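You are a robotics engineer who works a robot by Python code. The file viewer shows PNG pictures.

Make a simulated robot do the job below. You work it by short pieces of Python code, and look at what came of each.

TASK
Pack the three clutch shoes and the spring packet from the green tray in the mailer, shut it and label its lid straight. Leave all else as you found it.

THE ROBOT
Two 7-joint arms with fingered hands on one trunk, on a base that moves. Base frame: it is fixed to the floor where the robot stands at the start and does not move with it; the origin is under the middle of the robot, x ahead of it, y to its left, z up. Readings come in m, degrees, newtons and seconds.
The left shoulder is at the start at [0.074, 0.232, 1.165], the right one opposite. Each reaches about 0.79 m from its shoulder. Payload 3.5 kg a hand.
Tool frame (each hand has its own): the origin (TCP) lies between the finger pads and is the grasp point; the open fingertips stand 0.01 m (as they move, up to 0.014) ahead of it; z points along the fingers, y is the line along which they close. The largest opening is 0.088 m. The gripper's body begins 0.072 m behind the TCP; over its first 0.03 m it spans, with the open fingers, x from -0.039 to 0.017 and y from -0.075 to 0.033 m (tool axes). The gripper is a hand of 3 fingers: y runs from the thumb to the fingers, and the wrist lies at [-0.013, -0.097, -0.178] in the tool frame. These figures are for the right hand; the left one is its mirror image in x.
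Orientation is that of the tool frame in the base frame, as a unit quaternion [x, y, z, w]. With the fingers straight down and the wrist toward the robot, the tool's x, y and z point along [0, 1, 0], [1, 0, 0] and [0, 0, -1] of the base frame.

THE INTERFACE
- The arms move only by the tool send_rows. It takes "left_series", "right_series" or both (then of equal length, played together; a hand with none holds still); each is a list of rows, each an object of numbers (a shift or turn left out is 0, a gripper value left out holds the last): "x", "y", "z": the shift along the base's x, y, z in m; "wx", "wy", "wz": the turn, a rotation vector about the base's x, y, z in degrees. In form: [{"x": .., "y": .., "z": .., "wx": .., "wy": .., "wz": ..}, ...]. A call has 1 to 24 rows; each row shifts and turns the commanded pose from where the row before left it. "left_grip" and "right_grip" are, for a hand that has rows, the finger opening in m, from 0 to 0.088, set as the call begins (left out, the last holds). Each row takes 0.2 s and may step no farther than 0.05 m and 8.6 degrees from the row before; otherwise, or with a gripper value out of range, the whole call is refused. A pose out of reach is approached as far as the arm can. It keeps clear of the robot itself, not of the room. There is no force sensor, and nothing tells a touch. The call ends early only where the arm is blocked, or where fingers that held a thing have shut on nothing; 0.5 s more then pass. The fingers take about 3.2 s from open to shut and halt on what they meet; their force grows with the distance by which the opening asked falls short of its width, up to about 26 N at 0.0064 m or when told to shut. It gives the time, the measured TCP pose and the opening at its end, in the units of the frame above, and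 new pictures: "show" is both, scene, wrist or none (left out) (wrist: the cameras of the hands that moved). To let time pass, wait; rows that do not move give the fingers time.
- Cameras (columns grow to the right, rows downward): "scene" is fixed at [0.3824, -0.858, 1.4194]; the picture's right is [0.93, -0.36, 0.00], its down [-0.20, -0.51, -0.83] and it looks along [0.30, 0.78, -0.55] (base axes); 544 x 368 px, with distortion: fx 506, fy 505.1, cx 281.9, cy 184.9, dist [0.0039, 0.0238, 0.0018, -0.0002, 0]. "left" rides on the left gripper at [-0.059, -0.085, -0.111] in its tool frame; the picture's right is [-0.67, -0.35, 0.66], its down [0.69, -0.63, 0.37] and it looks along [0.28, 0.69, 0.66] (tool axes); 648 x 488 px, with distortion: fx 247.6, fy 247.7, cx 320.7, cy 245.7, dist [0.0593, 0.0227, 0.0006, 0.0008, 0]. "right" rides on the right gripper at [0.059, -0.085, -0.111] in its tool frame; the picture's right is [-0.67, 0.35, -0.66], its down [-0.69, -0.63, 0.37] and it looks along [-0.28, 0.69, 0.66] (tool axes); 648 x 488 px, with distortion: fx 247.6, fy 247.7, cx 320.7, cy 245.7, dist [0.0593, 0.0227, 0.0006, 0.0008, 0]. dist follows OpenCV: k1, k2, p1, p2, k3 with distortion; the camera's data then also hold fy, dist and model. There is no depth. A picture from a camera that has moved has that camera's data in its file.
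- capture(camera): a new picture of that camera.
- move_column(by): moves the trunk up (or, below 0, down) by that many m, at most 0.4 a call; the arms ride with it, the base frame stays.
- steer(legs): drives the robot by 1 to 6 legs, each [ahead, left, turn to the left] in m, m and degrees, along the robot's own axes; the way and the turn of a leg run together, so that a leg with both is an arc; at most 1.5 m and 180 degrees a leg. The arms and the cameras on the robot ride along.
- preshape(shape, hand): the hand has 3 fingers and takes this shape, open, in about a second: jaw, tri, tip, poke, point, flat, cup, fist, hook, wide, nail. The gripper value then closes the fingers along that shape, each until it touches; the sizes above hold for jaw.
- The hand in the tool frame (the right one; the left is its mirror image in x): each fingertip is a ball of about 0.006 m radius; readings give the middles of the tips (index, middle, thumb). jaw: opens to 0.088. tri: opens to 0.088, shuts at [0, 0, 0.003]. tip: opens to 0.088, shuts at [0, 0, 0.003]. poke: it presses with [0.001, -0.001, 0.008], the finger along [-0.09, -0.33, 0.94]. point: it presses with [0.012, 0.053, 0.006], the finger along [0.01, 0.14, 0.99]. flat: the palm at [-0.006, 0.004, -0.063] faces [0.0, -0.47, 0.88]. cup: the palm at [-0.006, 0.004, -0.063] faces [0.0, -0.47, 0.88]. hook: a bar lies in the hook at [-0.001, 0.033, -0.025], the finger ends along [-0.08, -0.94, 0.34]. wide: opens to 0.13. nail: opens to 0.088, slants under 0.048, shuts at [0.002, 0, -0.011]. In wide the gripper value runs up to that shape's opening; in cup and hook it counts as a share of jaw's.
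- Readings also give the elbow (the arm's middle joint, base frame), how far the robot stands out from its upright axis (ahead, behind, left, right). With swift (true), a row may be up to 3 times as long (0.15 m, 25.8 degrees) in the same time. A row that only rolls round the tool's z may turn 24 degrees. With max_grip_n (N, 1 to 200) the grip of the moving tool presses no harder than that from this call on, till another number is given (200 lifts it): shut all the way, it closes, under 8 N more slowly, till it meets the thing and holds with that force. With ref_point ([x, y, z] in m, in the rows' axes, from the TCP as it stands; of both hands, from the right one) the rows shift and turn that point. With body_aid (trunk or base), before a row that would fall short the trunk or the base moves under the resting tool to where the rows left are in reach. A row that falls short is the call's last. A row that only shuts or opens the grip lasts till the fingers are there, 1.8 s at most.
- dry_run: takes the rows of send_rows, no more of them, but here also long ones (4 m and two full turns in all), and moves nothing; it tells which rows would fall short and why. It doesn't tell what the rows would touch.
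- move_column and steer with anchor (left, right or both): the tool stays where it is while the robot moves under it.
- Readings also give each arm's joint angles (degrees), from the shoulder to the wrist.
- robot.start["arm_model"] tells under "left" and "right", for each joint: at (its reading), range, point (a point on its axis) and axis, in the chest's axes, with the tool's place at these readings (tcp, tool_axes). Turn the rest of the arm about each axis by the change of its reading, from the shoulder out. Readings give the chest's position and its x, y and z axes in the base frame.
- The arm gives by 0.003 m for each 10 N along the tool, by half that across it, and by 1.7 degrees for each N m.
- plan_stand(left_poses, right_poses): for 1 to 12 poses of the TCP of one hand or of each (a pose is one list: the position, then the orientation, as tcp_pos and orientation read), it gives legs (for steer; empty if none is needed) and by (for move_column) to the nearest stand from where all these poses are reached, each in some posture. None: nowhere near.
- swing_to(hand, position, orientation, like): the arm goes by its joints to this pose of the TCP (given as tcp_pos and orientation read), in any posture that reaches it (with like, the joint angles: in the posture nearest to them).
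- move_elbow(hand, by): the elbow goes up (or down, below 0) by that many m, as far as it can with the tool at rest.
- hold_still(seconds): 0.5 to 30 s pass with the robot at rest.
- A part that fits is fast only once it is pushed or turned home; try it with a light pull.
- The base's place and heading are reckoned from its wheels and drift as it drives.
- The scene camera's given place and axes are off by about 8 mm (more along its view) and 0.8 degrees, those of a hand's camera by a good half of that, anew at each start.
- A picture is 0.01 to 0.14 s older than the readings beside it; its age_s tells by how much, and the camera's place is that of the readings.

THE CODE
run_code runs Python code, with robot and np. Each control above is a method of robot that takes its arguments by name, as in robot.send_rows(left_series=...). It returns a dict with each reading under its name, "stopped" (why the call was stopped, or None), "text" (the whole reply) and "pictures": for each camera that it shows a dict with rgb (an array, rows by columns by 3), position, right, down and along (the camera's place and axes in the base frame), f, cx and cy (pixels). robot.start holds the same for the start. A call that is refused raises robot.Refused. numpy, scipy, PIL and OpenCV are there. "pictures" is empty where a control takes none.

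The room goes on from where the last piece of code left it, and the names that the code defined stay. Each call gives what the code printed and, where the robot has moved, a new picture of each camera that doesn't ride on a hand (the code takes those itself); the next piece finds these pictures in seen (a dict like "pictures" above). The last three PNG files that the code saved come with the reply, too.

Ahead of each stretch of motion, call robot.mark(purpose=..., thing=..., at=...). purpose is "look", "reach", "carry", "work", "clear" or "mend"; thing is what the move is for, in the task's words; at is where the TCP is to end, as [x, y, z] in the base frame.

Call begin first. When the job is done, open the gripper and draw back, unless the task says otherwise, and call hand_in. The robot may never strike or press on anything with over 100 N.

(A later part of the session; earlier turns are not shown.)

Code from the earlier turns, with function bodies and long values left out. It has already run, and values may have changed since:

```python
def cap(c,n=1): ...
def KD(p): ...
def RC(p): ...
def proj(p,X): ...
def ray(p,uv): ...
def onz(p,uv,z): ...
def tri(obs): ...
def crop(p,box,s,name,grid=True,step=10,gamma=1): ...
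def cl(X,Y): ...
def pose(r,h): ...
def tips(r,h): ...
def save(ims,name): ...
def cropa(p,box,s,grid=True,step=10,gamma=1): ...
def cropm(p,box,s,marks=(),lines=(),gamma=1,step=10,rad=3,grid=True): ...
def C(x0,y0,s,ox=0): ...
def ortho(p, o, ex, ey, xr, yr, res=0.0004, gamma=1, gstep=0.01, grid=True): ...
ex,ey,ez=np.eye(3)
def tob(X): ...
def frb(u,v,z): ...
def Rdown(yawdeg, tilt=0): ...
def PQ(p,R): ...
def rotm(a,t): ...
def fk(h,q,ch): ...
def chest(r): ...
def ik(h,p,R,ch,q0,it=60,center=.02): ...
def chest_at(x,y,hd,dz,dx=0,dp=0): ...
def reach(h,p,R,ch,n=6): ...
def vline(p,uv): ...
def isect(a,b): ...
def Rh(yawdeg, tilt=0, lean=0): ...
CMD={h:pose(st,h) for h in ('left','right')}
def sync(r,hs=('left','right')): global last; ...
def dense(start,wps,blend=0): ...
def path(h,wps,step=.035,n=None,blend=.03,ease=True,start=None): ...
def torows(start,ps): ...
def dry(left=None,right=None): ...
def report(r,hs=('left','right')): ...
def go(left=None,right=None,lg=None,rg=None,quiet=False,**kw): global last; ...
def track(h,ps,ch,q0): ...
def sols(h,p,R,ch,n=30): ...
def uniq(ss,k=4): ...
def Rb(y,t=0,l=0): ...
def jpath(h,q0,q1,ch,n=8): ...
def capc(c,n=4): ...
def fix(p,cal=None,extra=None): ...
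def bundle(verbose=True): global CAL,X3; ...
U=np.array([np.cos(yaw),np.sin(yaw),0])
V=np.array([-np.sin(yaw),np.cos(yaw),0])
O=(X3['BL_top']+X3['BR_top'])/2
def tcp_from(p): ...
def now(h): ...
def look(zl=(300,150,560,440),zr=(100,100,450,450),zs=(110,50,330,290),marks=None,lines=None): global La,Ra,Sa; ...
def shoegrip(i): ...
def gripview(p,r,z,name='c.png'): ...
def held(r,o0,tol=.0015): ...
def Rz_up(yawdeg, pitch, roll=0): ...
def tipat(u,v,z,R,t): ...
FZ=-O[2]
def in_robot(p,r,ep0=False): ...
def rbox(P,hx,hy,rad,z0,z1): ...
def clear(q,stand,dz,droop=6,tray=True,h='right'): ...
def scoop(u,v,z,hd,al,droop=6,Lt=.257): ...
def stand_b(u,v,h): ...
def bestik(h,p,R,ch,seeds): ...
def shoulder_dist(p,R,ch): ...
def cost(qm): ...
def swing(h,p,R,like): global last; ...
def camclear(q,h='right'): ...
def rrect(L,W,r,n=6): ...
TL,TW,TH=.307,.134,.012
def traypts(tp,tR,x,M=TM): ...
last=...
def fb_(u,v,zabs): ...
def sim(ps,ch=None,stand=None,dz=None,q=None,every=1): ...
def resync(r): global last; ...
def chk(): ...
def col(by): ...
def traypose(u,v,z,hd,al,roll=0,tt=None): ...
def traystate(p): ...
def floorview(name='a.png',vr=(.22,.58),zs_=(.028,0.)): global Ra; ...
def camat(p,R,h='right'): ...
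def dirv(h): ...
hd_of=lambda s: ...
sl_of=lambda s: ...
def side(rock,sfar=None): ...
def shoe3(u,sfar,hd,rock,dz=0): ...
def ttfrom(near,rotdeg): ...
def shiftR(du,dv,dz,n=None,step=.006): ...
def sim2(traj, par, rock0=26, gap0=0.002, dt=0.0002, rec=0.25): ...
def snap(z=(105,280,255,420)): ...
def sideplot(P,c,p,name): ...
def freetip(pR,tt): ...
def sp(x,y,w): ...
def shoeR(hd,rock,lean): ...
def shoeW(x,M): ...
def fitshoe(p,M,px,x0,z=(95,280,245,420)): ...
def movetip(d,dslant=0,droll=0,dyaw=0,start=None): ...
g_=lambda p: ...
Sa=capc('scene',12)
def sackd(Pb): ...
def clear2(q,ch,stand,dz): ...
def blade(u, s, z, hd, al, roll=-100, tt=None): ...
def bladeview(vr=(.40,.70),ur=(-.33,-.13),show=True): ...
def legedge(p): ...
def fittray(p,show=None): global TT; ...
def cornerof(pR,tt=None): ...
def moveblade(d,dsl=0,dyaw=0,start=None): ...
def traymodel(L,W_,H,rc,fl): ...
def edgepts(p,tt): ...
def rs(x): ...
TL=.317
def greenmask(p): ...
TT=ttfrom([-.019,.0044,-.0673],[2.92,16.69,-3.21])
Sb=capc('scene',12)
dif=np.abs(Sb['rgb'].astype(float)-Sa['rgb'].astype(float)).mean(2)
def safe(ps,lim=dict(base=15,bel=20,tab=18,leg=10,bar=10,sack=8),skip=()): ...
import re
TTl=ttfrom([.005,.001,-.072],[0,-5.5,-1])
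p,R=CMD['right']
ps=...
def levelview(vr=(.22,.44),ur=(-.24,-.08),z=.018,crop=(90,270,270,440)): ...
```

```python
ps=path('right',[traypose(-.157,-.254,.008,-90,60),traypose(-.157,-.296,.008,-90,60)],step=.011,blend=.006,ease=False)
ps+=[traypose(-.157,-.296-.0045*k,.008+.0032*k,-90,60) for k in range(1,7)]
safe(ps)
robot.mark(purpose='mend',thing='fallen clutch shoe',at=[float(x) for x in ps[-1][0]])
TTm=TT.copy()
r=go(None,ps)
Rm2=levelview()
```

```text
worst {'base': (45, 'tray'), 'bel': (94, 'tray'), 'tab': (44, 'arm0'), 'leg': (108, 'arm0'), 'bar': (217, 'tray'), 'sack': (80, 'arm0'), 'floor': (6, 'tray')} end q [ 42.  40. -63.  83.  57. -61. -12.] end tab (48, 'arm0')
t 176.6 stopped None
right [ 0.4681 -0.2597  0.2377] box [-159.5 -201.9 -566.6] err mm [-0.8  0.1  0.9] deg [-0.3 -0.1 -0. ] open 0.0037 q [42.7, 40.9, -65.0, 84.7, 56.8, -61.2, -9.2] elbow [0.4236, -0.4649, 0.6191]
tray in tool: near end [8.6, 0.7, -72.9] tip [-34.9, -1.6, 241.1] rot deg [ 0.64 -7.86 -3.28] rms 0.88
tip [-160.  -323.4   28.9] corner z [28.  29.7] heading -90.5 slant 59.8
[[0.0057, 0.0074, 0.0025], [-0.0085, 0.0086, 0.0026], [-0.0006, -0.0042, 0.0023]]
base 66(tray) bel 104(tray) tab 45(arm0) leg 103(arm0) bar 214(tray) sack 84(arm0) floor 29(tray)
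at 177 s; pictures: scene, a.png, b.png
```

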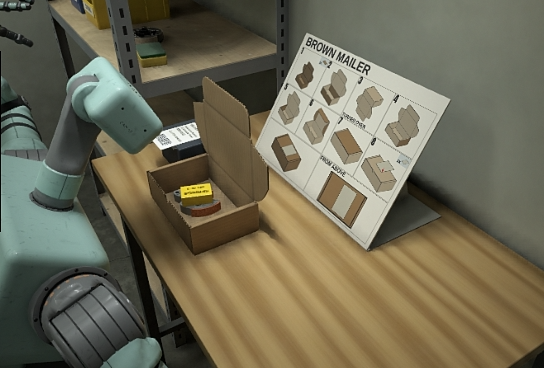

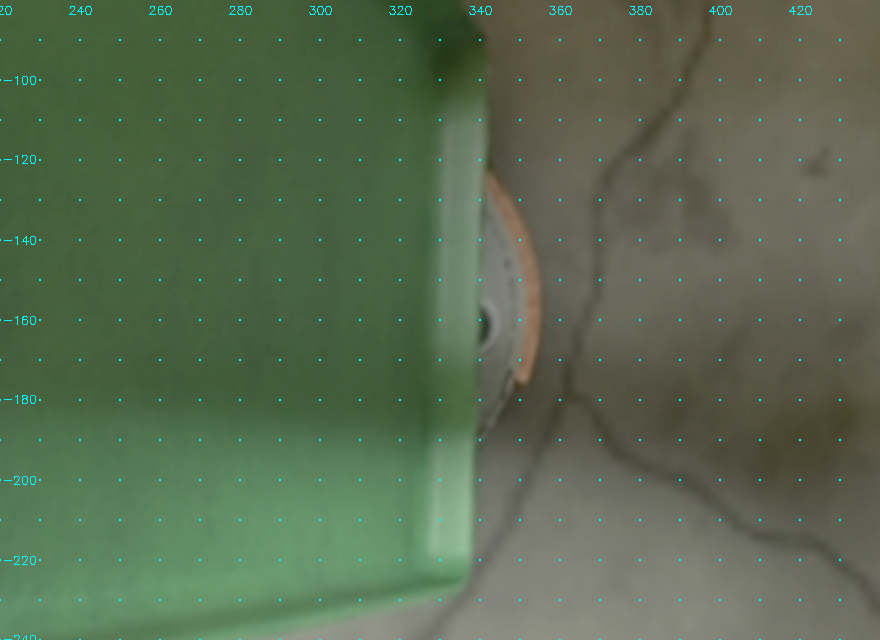

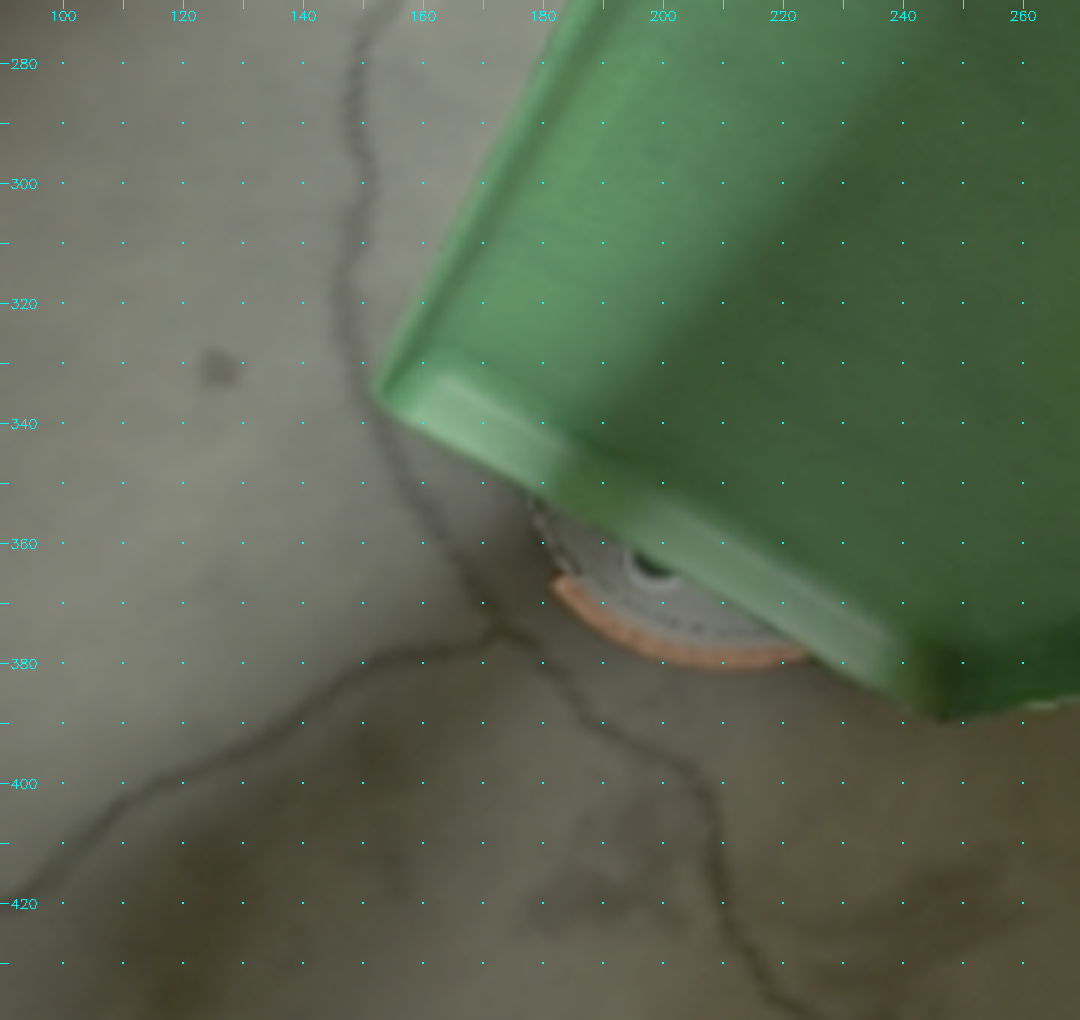

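```python
TTm=TT.copy()
ps=path('right',[traypose(-.157,-.306,.026,-90,60),traypose(-.157,-.306,.010,-90,60),traypose(-.157,-.320,.010,-90,60)],step=.009,blend=.004)
steps=[ps,[traypose(-.157,-.324,.013,-90,60)],[traypose(-.157,-.328,.016,-90,60)]]
safe(sum(steps,[]))
robot.mark(purpose='mend',thing='fallen clutch shoe',at=[float(x) for x in steps[-1][-1][0]])
Pm=[]
for ps in steps:
    r=go(None,ps,quiet=True);p=capc('right',8);fittray(p);traystate(p);print(last['right_fingertips']);Pm.append(p)
save(np.hstack([ortho(fix(p),O+ez*(FZ+.018),-V,U,(.31,.39),(-.21,-.10),.0002,gamma=.55) for p in Pm]),'a.png')
```

```text
worst {'base': (57, 'tray'), 'bel': (100, 'tray'), 'tab': (45, 'arm0'), 'leg': (107, 'arm0'), 'bar': (218, 'tray'), 'sack': (79, 'arm0'), 'floor': (8, 'tray')} end q [ 42.  39. -64.  80.  56. -58. -14.] end tab (49, 'arm0')
tray in tool: near end [8.7, 0.1, -72.6] tip [-34.5, 0.9, 241.4] rot deg [ 0.04 -7.83 -2.71] rms 0.98
tip [-156.8 -317.7    9.5] corner z [9.8 9.1] heading -90.6 slant 60.5
[[0.0057, 0.0074, 0.0025], [-0.01, 0.009, 0.0026], [0.0004, -0.0041, 0.0012]]
tray in tool: near end [8.4, -0.0, -73.0] tip [-34.5, 0.8, 241.1] rot deg [ 0.03 -7.78 -2.66] rms 1.0
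tip [-157. -322.   13.] corner z [13.3 12.7] heading -90.6 slant 60.4
[[0.0057, 0.0074, 0.0025], [-0.01, 0.009, 0.0026], [0.0004, -0.0041, 0.0012]]
tray in tool: near end [8.1, 0.1, -72.4] tip [-34.1, -0.2, 241.8] rot deg [ 0.2  -7.65 -2.  ] rms 1.07
tip [-157.9 -326.5   15.9] corner z [16.3 15.4] heading -91.1 slant 60.3
[[0.0057, 0.0074, 0.0025], [-0.01, 0.009, 0.0026], [0.0004, -0.0041, 0.0012]]
at 180 s; pictures: scene, a.png
```

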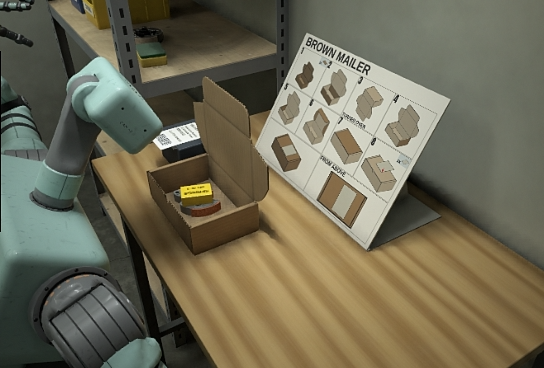

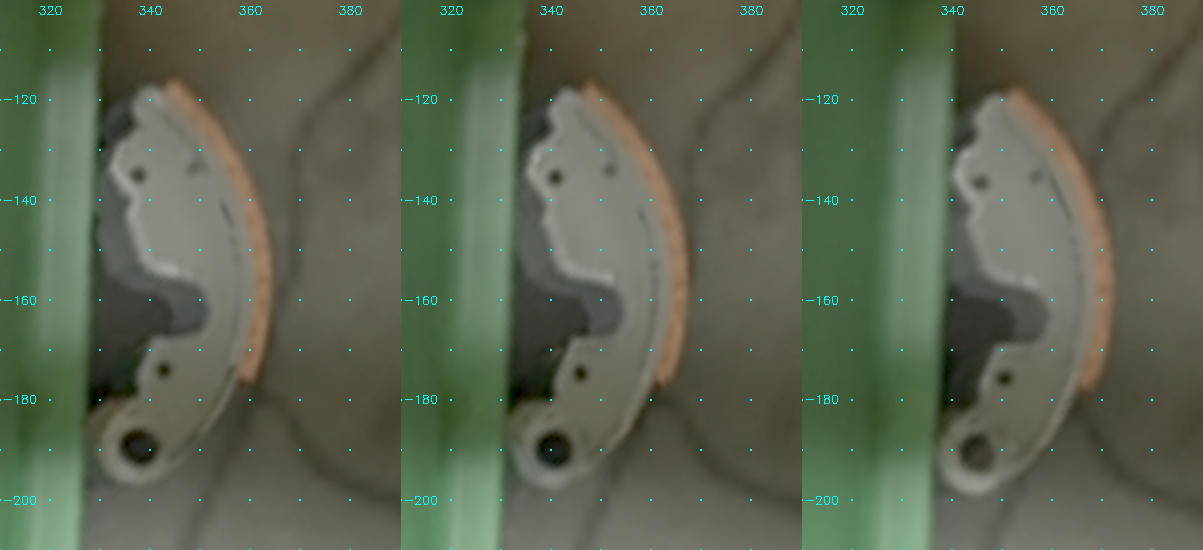

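```python
TTp=ttfrom([.0085,0,-.0728],[.03,-7.8,-2.5]);TT=TTp.copy()
ps=path('right',[traypose(-.157,-.335,.011,-90,59),traypose(-.154,-.42,.009,-89.5,50),traypose(-.1525,-.474,.0085,-89.5,45)],step=.016,blend=.015)
safe(ps)
robot.mark(purpose='mend',thing='fallen clutch shoe',at=[float(x) for x in ps[-1][0]])
r=go(None,ps)
Rm3=levelview((.42,.58),(-.23,-.08))
```

```text
worst {'base': (67, 'tray'), 'bel': (109, 'tray'), 'tab': (46, 'arm0'), 'leg': (38, 'tray'), 'bar': (115, 'tray'), 'sack': (84, 'arm0'), 'floor': (7, 'tray')} end q [ 43.  35. -66.  61.  51. -58. -16.] end tab (48, 'arm0')
t 181.7 stopped None
right [ 0.4922 -0.3584  0.1795] box [-155.5 -303.4 -624.8] err mm [-0.  -0.3 -0. ] deg [-0.2  0.1 -0.3] open 0.0035 q [43.8, 36.2, -67.6, 62.8, 50.8, -58.5, -14.0] elbow [0.421, -0.4427, 0.6056]
tray in tool: near end [7.2, 1.1, -71.6] tip [-33.1, -0.7, 242.8] rot deg [ 0.34 -7.29 -0.14] rms 0.85
tip [-153.6 -476.3    9.6] corner z [11.1  8.1] heading -91.6 slant 44.3
[[0.0046, 0.0081, 0.0026], [-0.0101, 0.0087, 0.0029], [0.0005, -0.0045, 0.0018]]
base 102(tray) bel 153(tray) tab 46(arm0) leg 36(tray) bar 108(tray) sack 83(tray) floor 10(tray)
at 182 s; pictures: scene, a.png, b.png
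```

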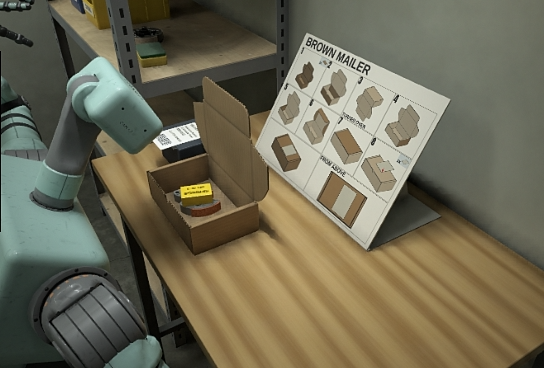

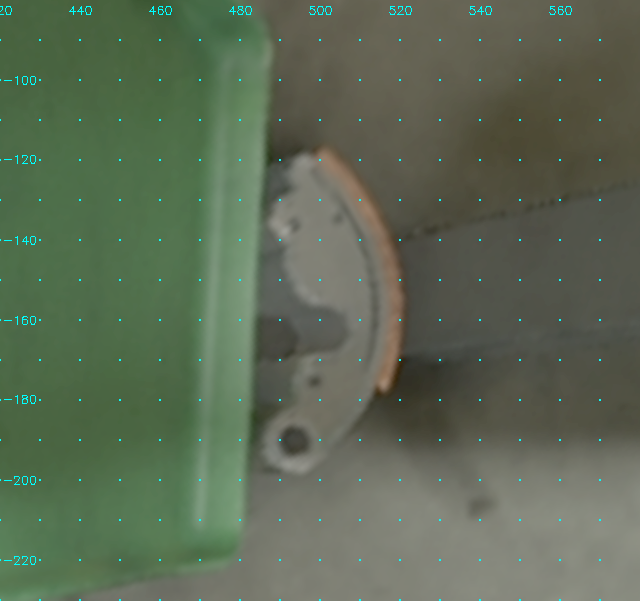

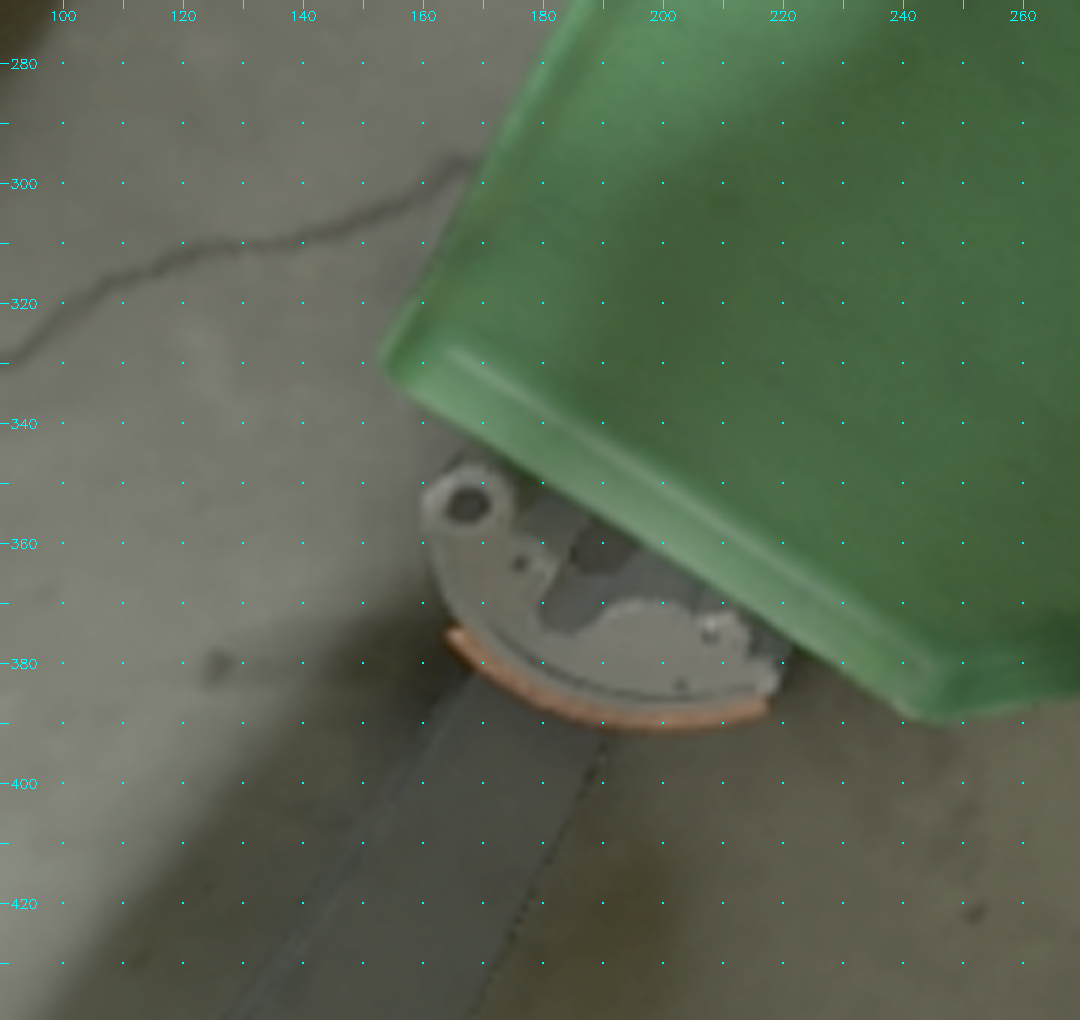

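```python
ps=path('right',[movetip([.001,-.003,-.001]),movetip([.002,-.011,.007],droll=-3)],n=3,blend=.001,ease=False)
safe(ps)
robot.mark(purpose='mend',thing='fallen clutch shoe',at=[float(x) for x in ps[-1][0]])
r=go(None,ps)
Rm4=levelview((.42,.58),(-.23,-.08))
```

```text
worst {'base': (108, 'tray'), 'bel': (158, 'tray'), 'tab': (44, 'arm0'), 'leg': (25, 'tray'), 'bar': (102, 'tray'), 'sack': (83, 'tray'), 'floor': (7, 'tray')} end q [ 44.  37. -67.  62.  55. -59. -20.] end tab (44, 'arm0')
t 182.7 stopped None
right [ 0.4956 -0.368   0.1875] box [-154.1 -313.5 -616.8] err mm [-0.8  0.6  0.9] deg [0.2 0.2 0.2] open 0.0039 q [44.3, 38.3, -67.7, 64.3, 55.0, -59.7, -18.5] elbow [0.4257, -0.4513, 0.6096]
tray in tool: near end [6.7, 0.4, -71.5] tip [-30.7, 7.0, 243.2] rot deg [-1.31 -6.75  2.15] rms 0.8
tip [-154.  -479.4   10.4] corner z [10.8 10. ] heading -91.5 slant 46.4
[[0.0039, 0.0085, 0.0029], [-0.0102, 0.0089, 0.0023], [0.0003, -0.0034, 0.0005]]
base 111(tray) bel 162(tray) tab 43(arm0) leg 33(tray) bar 105(tray) sack 82(tray) floor 11(tray)
at 183 s; pictures: scene, a.png, b.png
```

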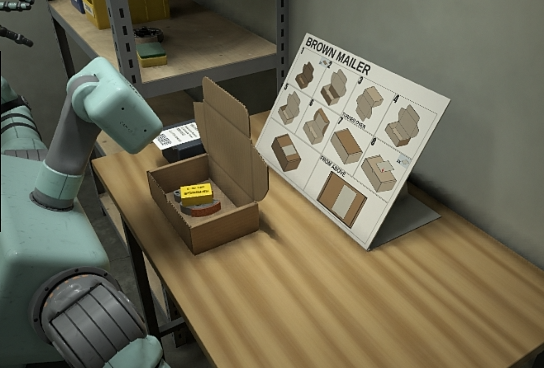

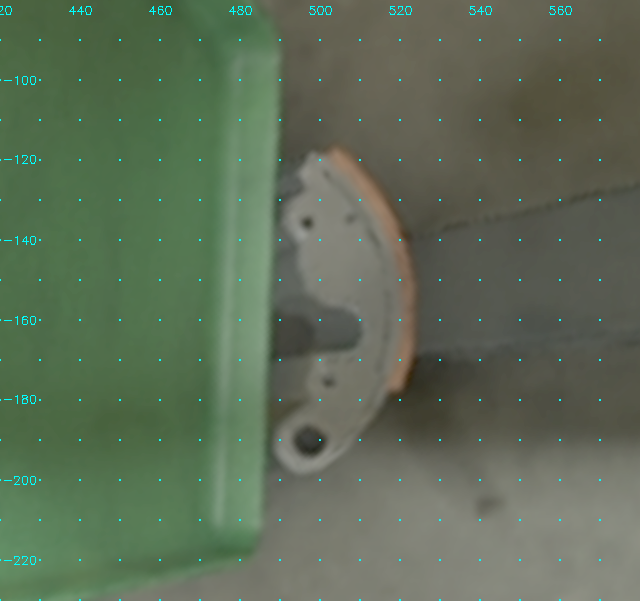

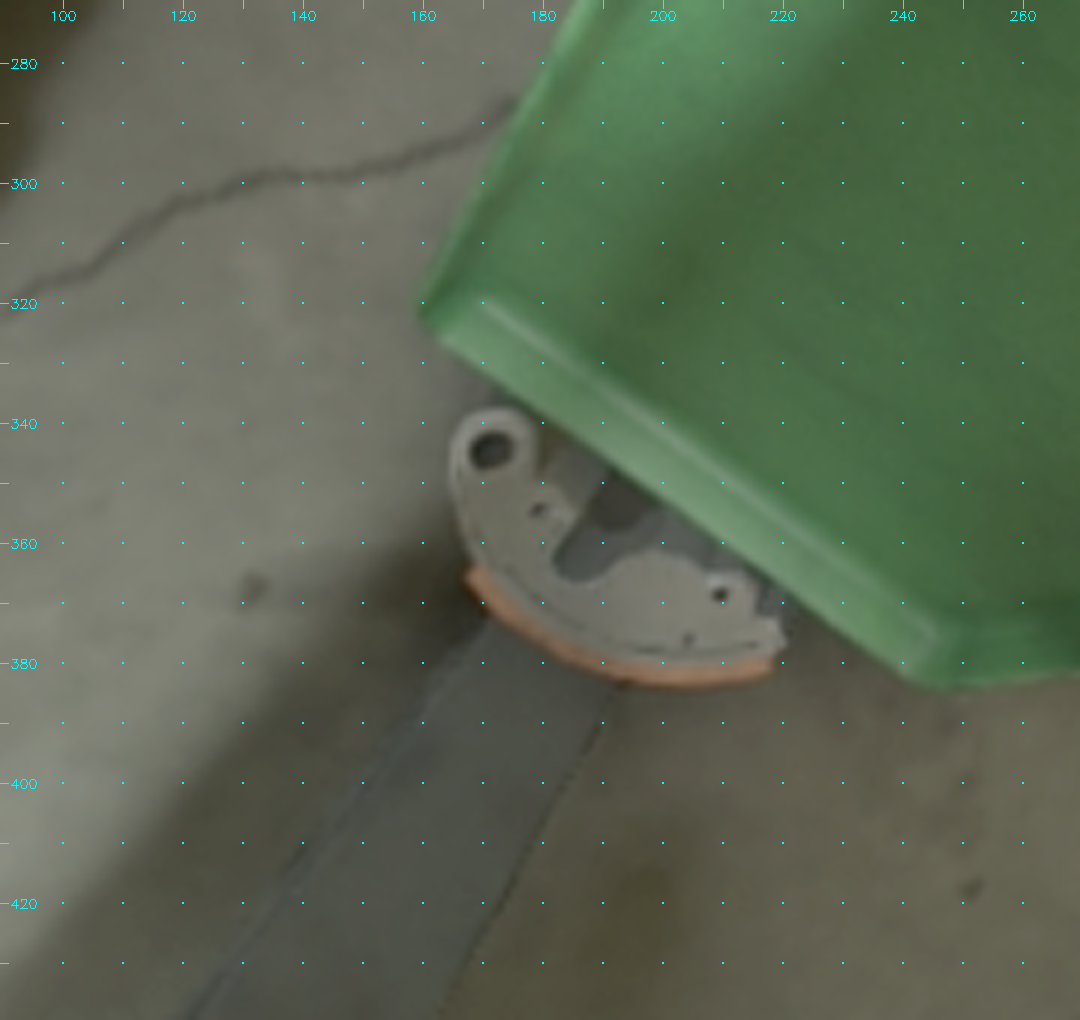

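```python
ps=path('right',[movetip([.001,-.0115,.009],droll=-3.5)],n=3,ease=False)
safe(ps)
robot.mark(purpose='mend',thing='fallen clutch shoe',at=[float(x) for x in ps[-1][0]])
r=go(None,ps)
Rm5=levelview((.42,.58),(-.23,-.08))
```

```text
worst {'base': (117, 'tray'), 'bel': (168, 'tray'), 'tab': (41, 'arm0'), 'leg': (19, 'tray'), 'bar': (94, 'tray'), 'sack': (79, 'tray'), 'floor': (11, 'tray')} end q [ 45.  39. -67.  64.  59. -61. -24.] end tab (41, 'arm0')
t 183.5 stopped None
right [ 0.4978 -0.3765  0.1963] box [-153.6 -322.3 -608. ] err mm [-2.   3.2  0.7] deg [ 0.7 -0.  -0.2] open 0.0062 q [44.7, 40.6, -67.8, 66.3, 58.8, -61.4, -22.3] elbow [0.4316, -0.461, 0.6169]
tray in tool: near end [6.4, -0.6, -71.4] tip [-29.2, 19.1, 243.0] rot deg [-3.79 -6.31  4.18] rms 0.76
tip [-155.2 -477.6    9.2] corner z [ 8.4 10. ] heading -91.0 slant 49.2
[[0.0044, 0.0112, 0.0045], [-0.0094, 0.0105, 0.0021], [0.0011, -0.0019, -0.0002]]
base 121(tray) bel 171(tray) tab 40(arm0) leg 32(tray) bar 103(tray) sack 81(tray) floor 11(tray)
at 184 s; pictures: scene, a.png, b.png
```

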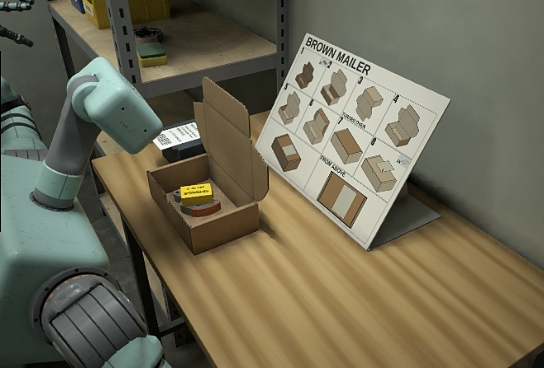

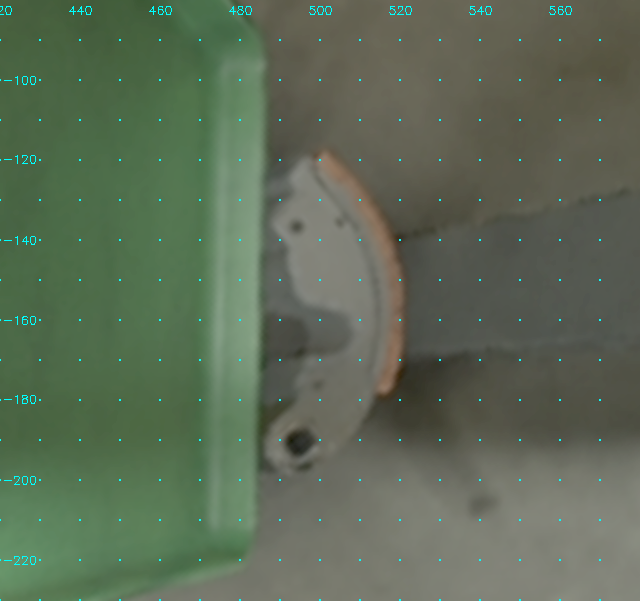

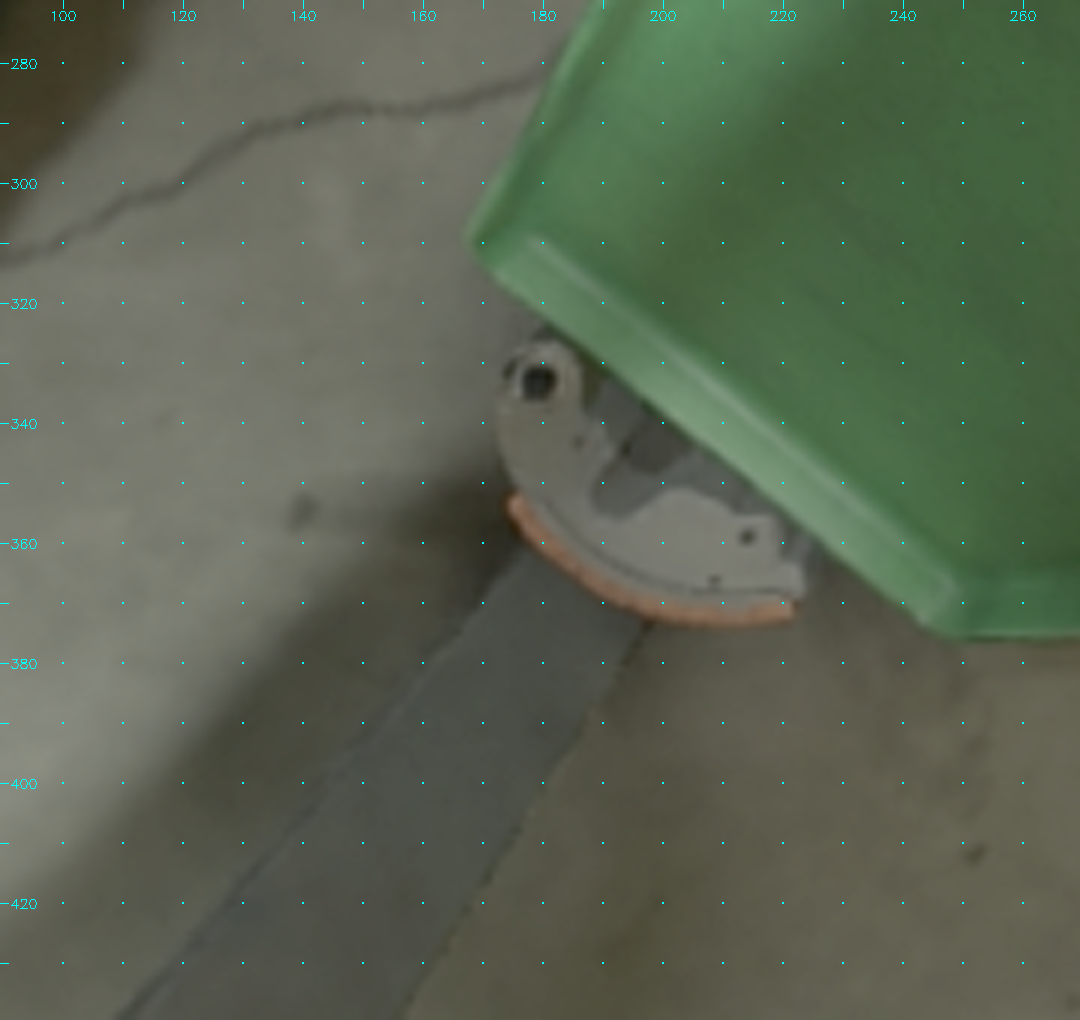

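```python
def stepwise(ds,thing='fallen clutch shoe',vr=(.465,.545),ur=(-.215,-.10)):
    out=[];st=CMD['right'];gs=[]
    for d in ds: st=movetip(d[:3],*d[3:],start=st);gs.append(st)
    safe(gs,skip=[('leg','tray')]);robot.mark(purpose='mend',thing=thing,at=[float(x) for x in gs[-1][0]])
    for g in gs:
        go(None,path('right',[g],step=.008,ease=False));p=capc('right',8);fittray(p);traystate(p);print(last['right_fingertips']);out.append(p)
    save(np.hstack([ortho(fix(p),O+ez*(FZ+.018),-V,U,vr,ur,.0002,gamma=.55) for p in out]),'a.png');return out
Pm=stepwise([(0,0,.003),(0,0,.003)])
```

```text
worst {'base': (124, 'tray'), 'bel': (174, 'tray'), 'tab': (40, 'arm0'), 'leg': (27, 'tray'), 'bar': (98, 'tray'), 'sack': (80, 'tray'), 'floor': (12, 'tray')} end q [ 45.  41. -67.  66.  59. -63. -22.] end tab (40, 'arm0')
t 184.0 stopped None
right [ 0.4988 -0.3772  0.1986] box [-152.8 -323.2 -605.7] err mm [-1.   2.5 -0. ] deg [ 0.8 -0.  -0.2] open 0.0063 q [44.7, 41.1, -67.7, 67.2, 59.0, -61.8, -22.1] elbow [0.4322, -0.4616, 0.6207]
tray in tool: near end [6.1, -0.9, -71.3] tip [-29.1, 20.5, 243.0] rot deg [-4.08 -6.25  3.87] rms 0.84
tip [-154.3 -478.3   10.4] corner z [ 9.3 11.5] heading -90.8 slant 49.5
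[[0.0044, 0.0112, 0.0045], [-0.01, 0.0116, 0.003], [0.0011, -0.0019, -0.0002]]
t 184.7 stopped None
right [ 0.4988 -0.3769  0.202 ] box [-152.7 -322.9 -602.3] err mm [-1.   2.8  0.4] deg [ 0.9 -0.1 -0.3] open 0.0063 q [44.6, 41.6, -67.6, 68.3, 59.0, -62.3, -21.5] elbow [0.432, -0.4671, 0.621]
tray in tool: near end [6.3, -0.8, -71.3] tip [-30.0, 20.1, 243.0] rot deg [-4.01 -6.44  3.9 ] rms 0.72
tip [-154.3 -477.2   13.9] corner z [13.  14.9] heading -90.7 slant 49.5
[[0.0044, 0.0112, 0.0045], [-0.01, 0.0116, 0.003], [0.0011, -0.0019, -0.0002]]
at 185 s; pictures: scene, a.png
```

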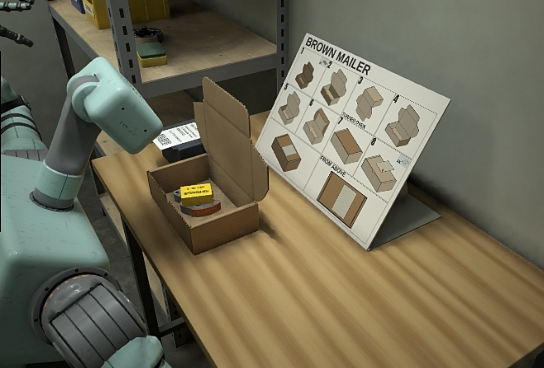

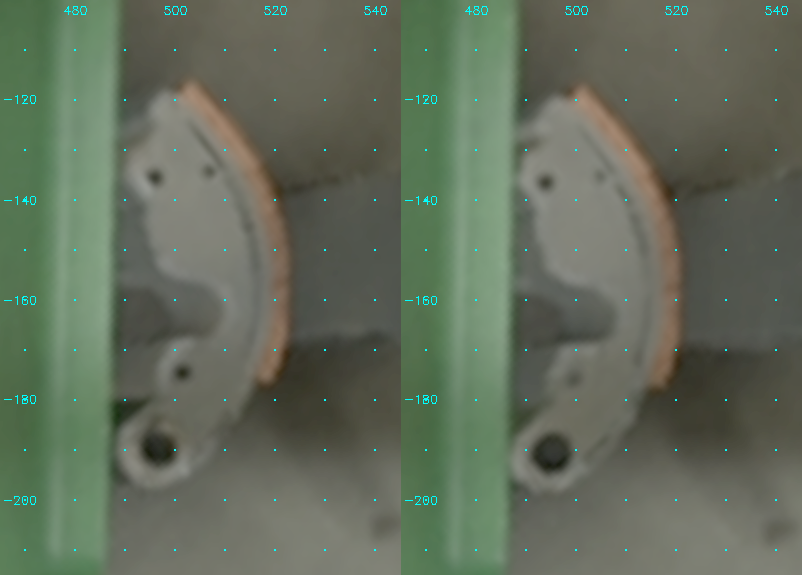

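```python
Pm=stepwise([(0,-.011,.0025,0,-1.),(0,-.011,.0055,0,-1.)])
```

```text
worst {'base': (134, 'tray'), 'bel': (183, 'tray'), 'tab': (38, 'arm0'), 'leg': (6, 'tray'), 'bar': (78, 'tray'), 'sack': (73, 'tray'), 'floor': (15, 'tray')} end q [ 45.  44. -67.  68.  62. -63. -26.] end tab (38, 'arm0')
t 185.5 stopped None
right [ 0.5007 -0.3861  0.2056] box [-152.7 -332.3 -598.7] err mm [-1.4  4.4  1.4] deg [ 1.4 -0.  -0.1] open 0.0072 q [44.4, 43.2, -67.4, 69.0, 60.6, -61.7, -24.0] elbow [0.4312, -0.4735, 0.6246]
tray in tool: near end [6.1, -1.4, -71.1] tip [-29.3, 28.5, 242.5] rot deg [-5.67 -6.21  4.41] rms 0.74
tip [-154.7 -479.1   10. ] corner z [ 8.7 11.4] heading -90.6 slant 51.7
[[0.0039, 0.0131, 0.0038], [-0.0101, 0.0123, 0.0028], [0.0001, -0.0005, -0.0002]]
t 186.4 stopped None
right [ 0.503  -0.3964  0.2106] box [-152.5 -342.8 -593.7] err mm [-1.3  4.9  0.9] deg [ 1.9  0.2 -0.1] open 0.008 q [44.2, 45.2, -67.1, 70.4, 62.5, -61.9, -26.2] elbow [0.4342, -0.4831, 0.6334]
tray in tool: near end [5.9, -3.0, -70.4] tip [-29.8, 41.2, 241.5] rot deg [-8.29 -6.16  4.7 ] rms 0.84
tip [-156.4 -478.     7.7] corner z [5.6 9.7] heading -90.3 slant 54.7
[[0.0036, 0.015, 0.0044], [-0.0102, 0.0136, 0.0038], [-0.0003, -0.002, 0.0003]]
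at 186 s; pictures: scene, a.png
```

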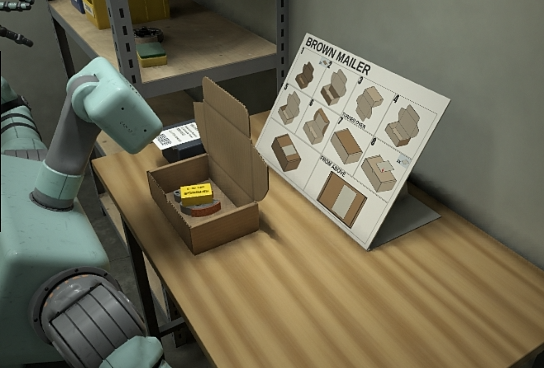

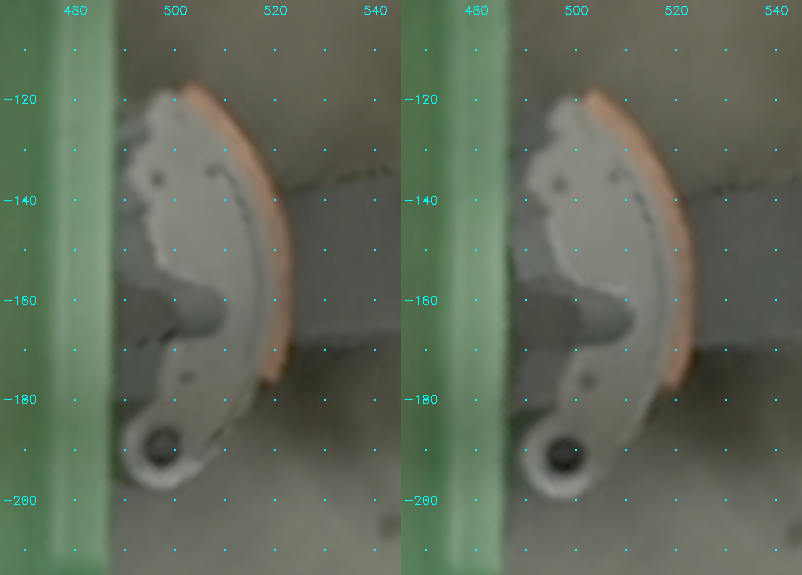

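```python
Pm=stepwise([(0,.0005,.003,0,1.5),(0,.0005,.003,0,.5)])
```

```text
worst {'base': (144, 'tray'), 'bel': (191, 'tray'), 'tab': (39, 'arm0'), 'leg': (22, 'tray'), 'bar': (88, 'tray'), 'sack': (77, 'tray'), 'floor': (11, 'tray')} end q [ 44.  45. -66.  70.  60. -63. -23.] end tab (39, 'arm0')
t 187.0 stopped None
right [ 0.5036 -0.3968  0.2134] box [-152.  -343.3 -590.9] err mm [-0.5  4.   0.7] deg [1.7 0.3 0.2] open 0.008 q [43.9, 45.6, -66.8, 71.4, 61.7, -62.0, -24.3] elbow [0.4305, -0.4795, 0.6337]
tray in tool: near end [6.3, -3.0, -69.4] tip [-30.4, 43.4, 242.1] rot deg [-8.63 -6.42  3.43] rms 0.79
tip [-155.9 -478.     7.7] corner z [5.7 9.7] heading -90.3 slant 55.0
[[0.004, 0.0148, 0.0055], [-0.0102, 0.0136, 0.0038], [-0.0003, -0.002, 0.0003]]
t 187.4 stopped None
right [ 0.5035 -0.3979  0.2162] box [-152.3 -344.4 -588.1] err mm [-0.4  2.4  0.5] deg [ 1.9  0.2 -0.3] open 0.008 q [43.5, 46.4, -66.6, 72.8, 61.0, -62.0, -23.0] elbow [0.4327, -0.4868, 0.6356]
tray in tool: near end [6.3, -3.1, -69.1] tip [-29.9, 44.0, 242.3] rot deg [-8.76 -6.32  3.43] rms 0.8
tip [-155.6 -478.5    9.9] corner z [ 8.6 11.2] heading -90.9 slant 55.2
[[0.004, 0.0148, 0.0055], [-0.0102, 0.0136, 0.0038], [-0.0003, -0.002, 0.0003]]
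at 187 s; pictures: scene, a.png
```

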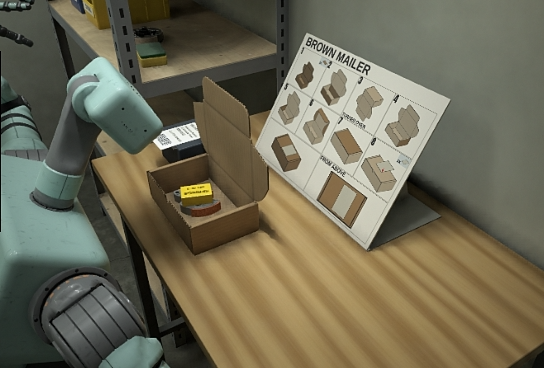

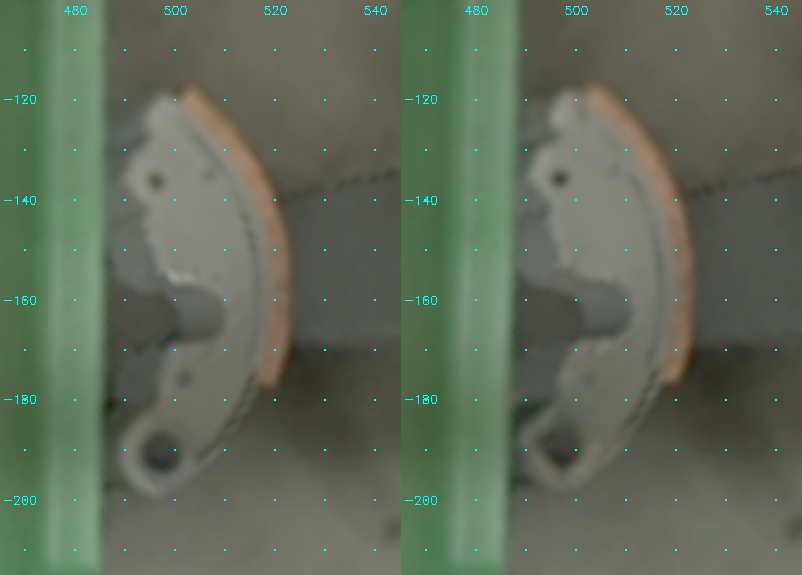

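```python
P0=Pm[-1]
Pm=stepwise([(0,0,.003,0,0.5)])
save(np.hstack([ortho(fix(p),O+ez*(FZ+.018),-V,U,(.475,.535),(-.21,-.11),.0001,gamma=.55) for p in (P0,Pm[0])]),'a.png')
```

```text
worst {'base': (145, 'tray'), 'bel': (192, 'tray'), 'tab': (39, 'arm0'), 'leg': (24, 'tray'), 'bar': (89, 'tray'), 'sack': (76, 'tray'), 'floor': (14, 'tray')} end q [ 44.  46. -67.  72.  60. -64. -22.] end tab (39, 'arm0')
t 188.1 stopped None
right [ 0.503  -0.3975  0.219 ] box [-152.7 -343.9 -585.3] err mm [-0.8  2.8  0.3] deg [1.8 0.4 0.3] open 0.008 q [44.3, 47.2, -68.1, 73.9, 61.3, -61.9, -21.7] elbow [0.4353, -0.4893, 0.6392]
tray in tool: near end [6.3, -3.0, -69.1] tip [-30.2, 43.9, 242.3] rot deg [-8.73 -6.37  3.5 ] rms 0.78
tip [-156.4 -478.2   13.2] corner z [11.9 14.6] heading -90.9 slant 55.0
[[0.004, 0.0148, 0.0055], [-0.0102, 0.0136, 0.0038], [-0.0003, -0.002, 0.0003]]
at 188 s; pictures: scene, a.png
```

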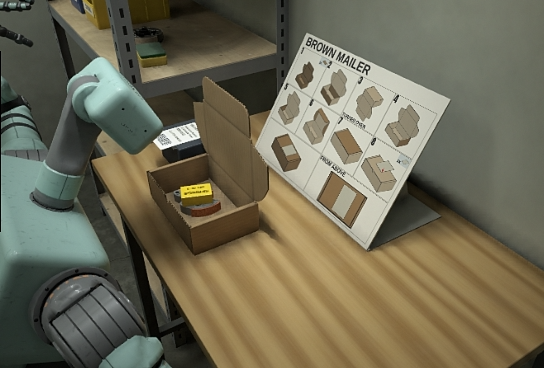

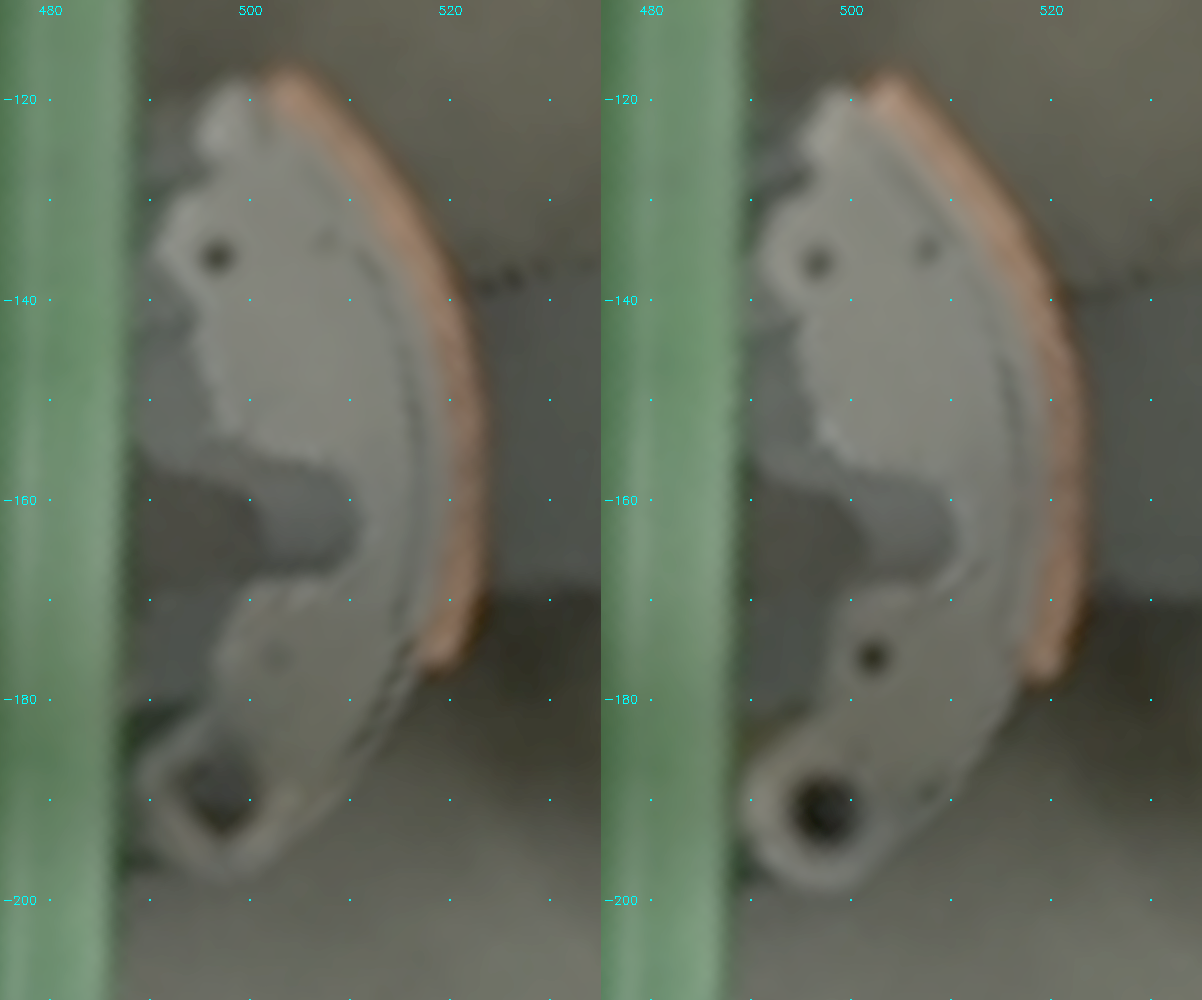

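```python
def rimnow(p):
    tp,tR=tcp_from(p);tp=(tp+np.array(last['right_tcp_pos']))/2;return traypts(tp,tR,TT,np.array([[TL/2,0,TH]]))[0]
def about(c,dsl,d=(0,0,0),start=None):
    p,R=start or CMD['right'];Q=rotm(U,np.radians(dsl));return c+Q@(p-c)+U*d[0]+V*d[1]+ez*d[2],Q@R
c=rimnow(Pm[-1]);print(tob(c)-[0,0,FZ])
g0=movetip([0,-.0035,-.005],droll=1.)
ps=[movetip([0,-.002,-.003]),g0]+[about(c,-a,start=g0) for a in np.linspace(1.5,16,9)]
print(freetip(ps[-1],TT));safe(ps,skip=[('leg','tray')])
robot.mark(purpose='mend',thing='fallen clutch shoe',at=[float(x) for x in ps[-1][0]])
r=go(None,ps)
Rm6=levelview((.42,.58),(-.23,-.08))
```

```text
[-0.15647953 -0.48919034  0.01847349]
(array([-157.6, -492.9,   12.7]), np.float64(-92.0), np.float64(37.3), np.float64(0.3))
worst {'base': (100, 'tray'), 'bel': (113, 'arm0'), 'tab': (37, 'arm0'), 'leg': (20, 'tray'), 'bar': (88, 'tray'), 'sack': (76, 'tray'), 'floor': (10, 'tray')} end q [ 50.  20. -70.  37.  48. -68. -13.] end tab (40, 'arm0')
t 190.7 stopped None
right [ 0.4934 -0.3499  0.1684] box [-152.7 -295.4 -635.9] err mm [-1.4  6.4  0.6] deg [1.9 0.3 0.2] open 0.0083 q [49.9, 22.0, -72.3, 42.1, 50.6, -67.9, -10.9] elbow [0.4263, -0.3624, 0.587]
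tray in tool: near end [6.3, -3.0, -70.2] tip [-29.4, 45.1, 241.1] rot deg [-8.86 -6.33  2.03] rms 0.9
tip [-156.2 -478.     6.5] corner z [5.3 7.7] heading -91.2 slant 39.5
[[0.004, 0.0148, 0.0055], [-0.0102, 0.0152, 0.0048], [-0.0003, -0.002, 0.0003]]
base 97(tray) bel 121(arm0) tab 37(arm0) leg 35(tray) bar 116(tray) sack 86(tray) floor 8(tray)
at 191 s; pictures: scene, a.png, b.png
```

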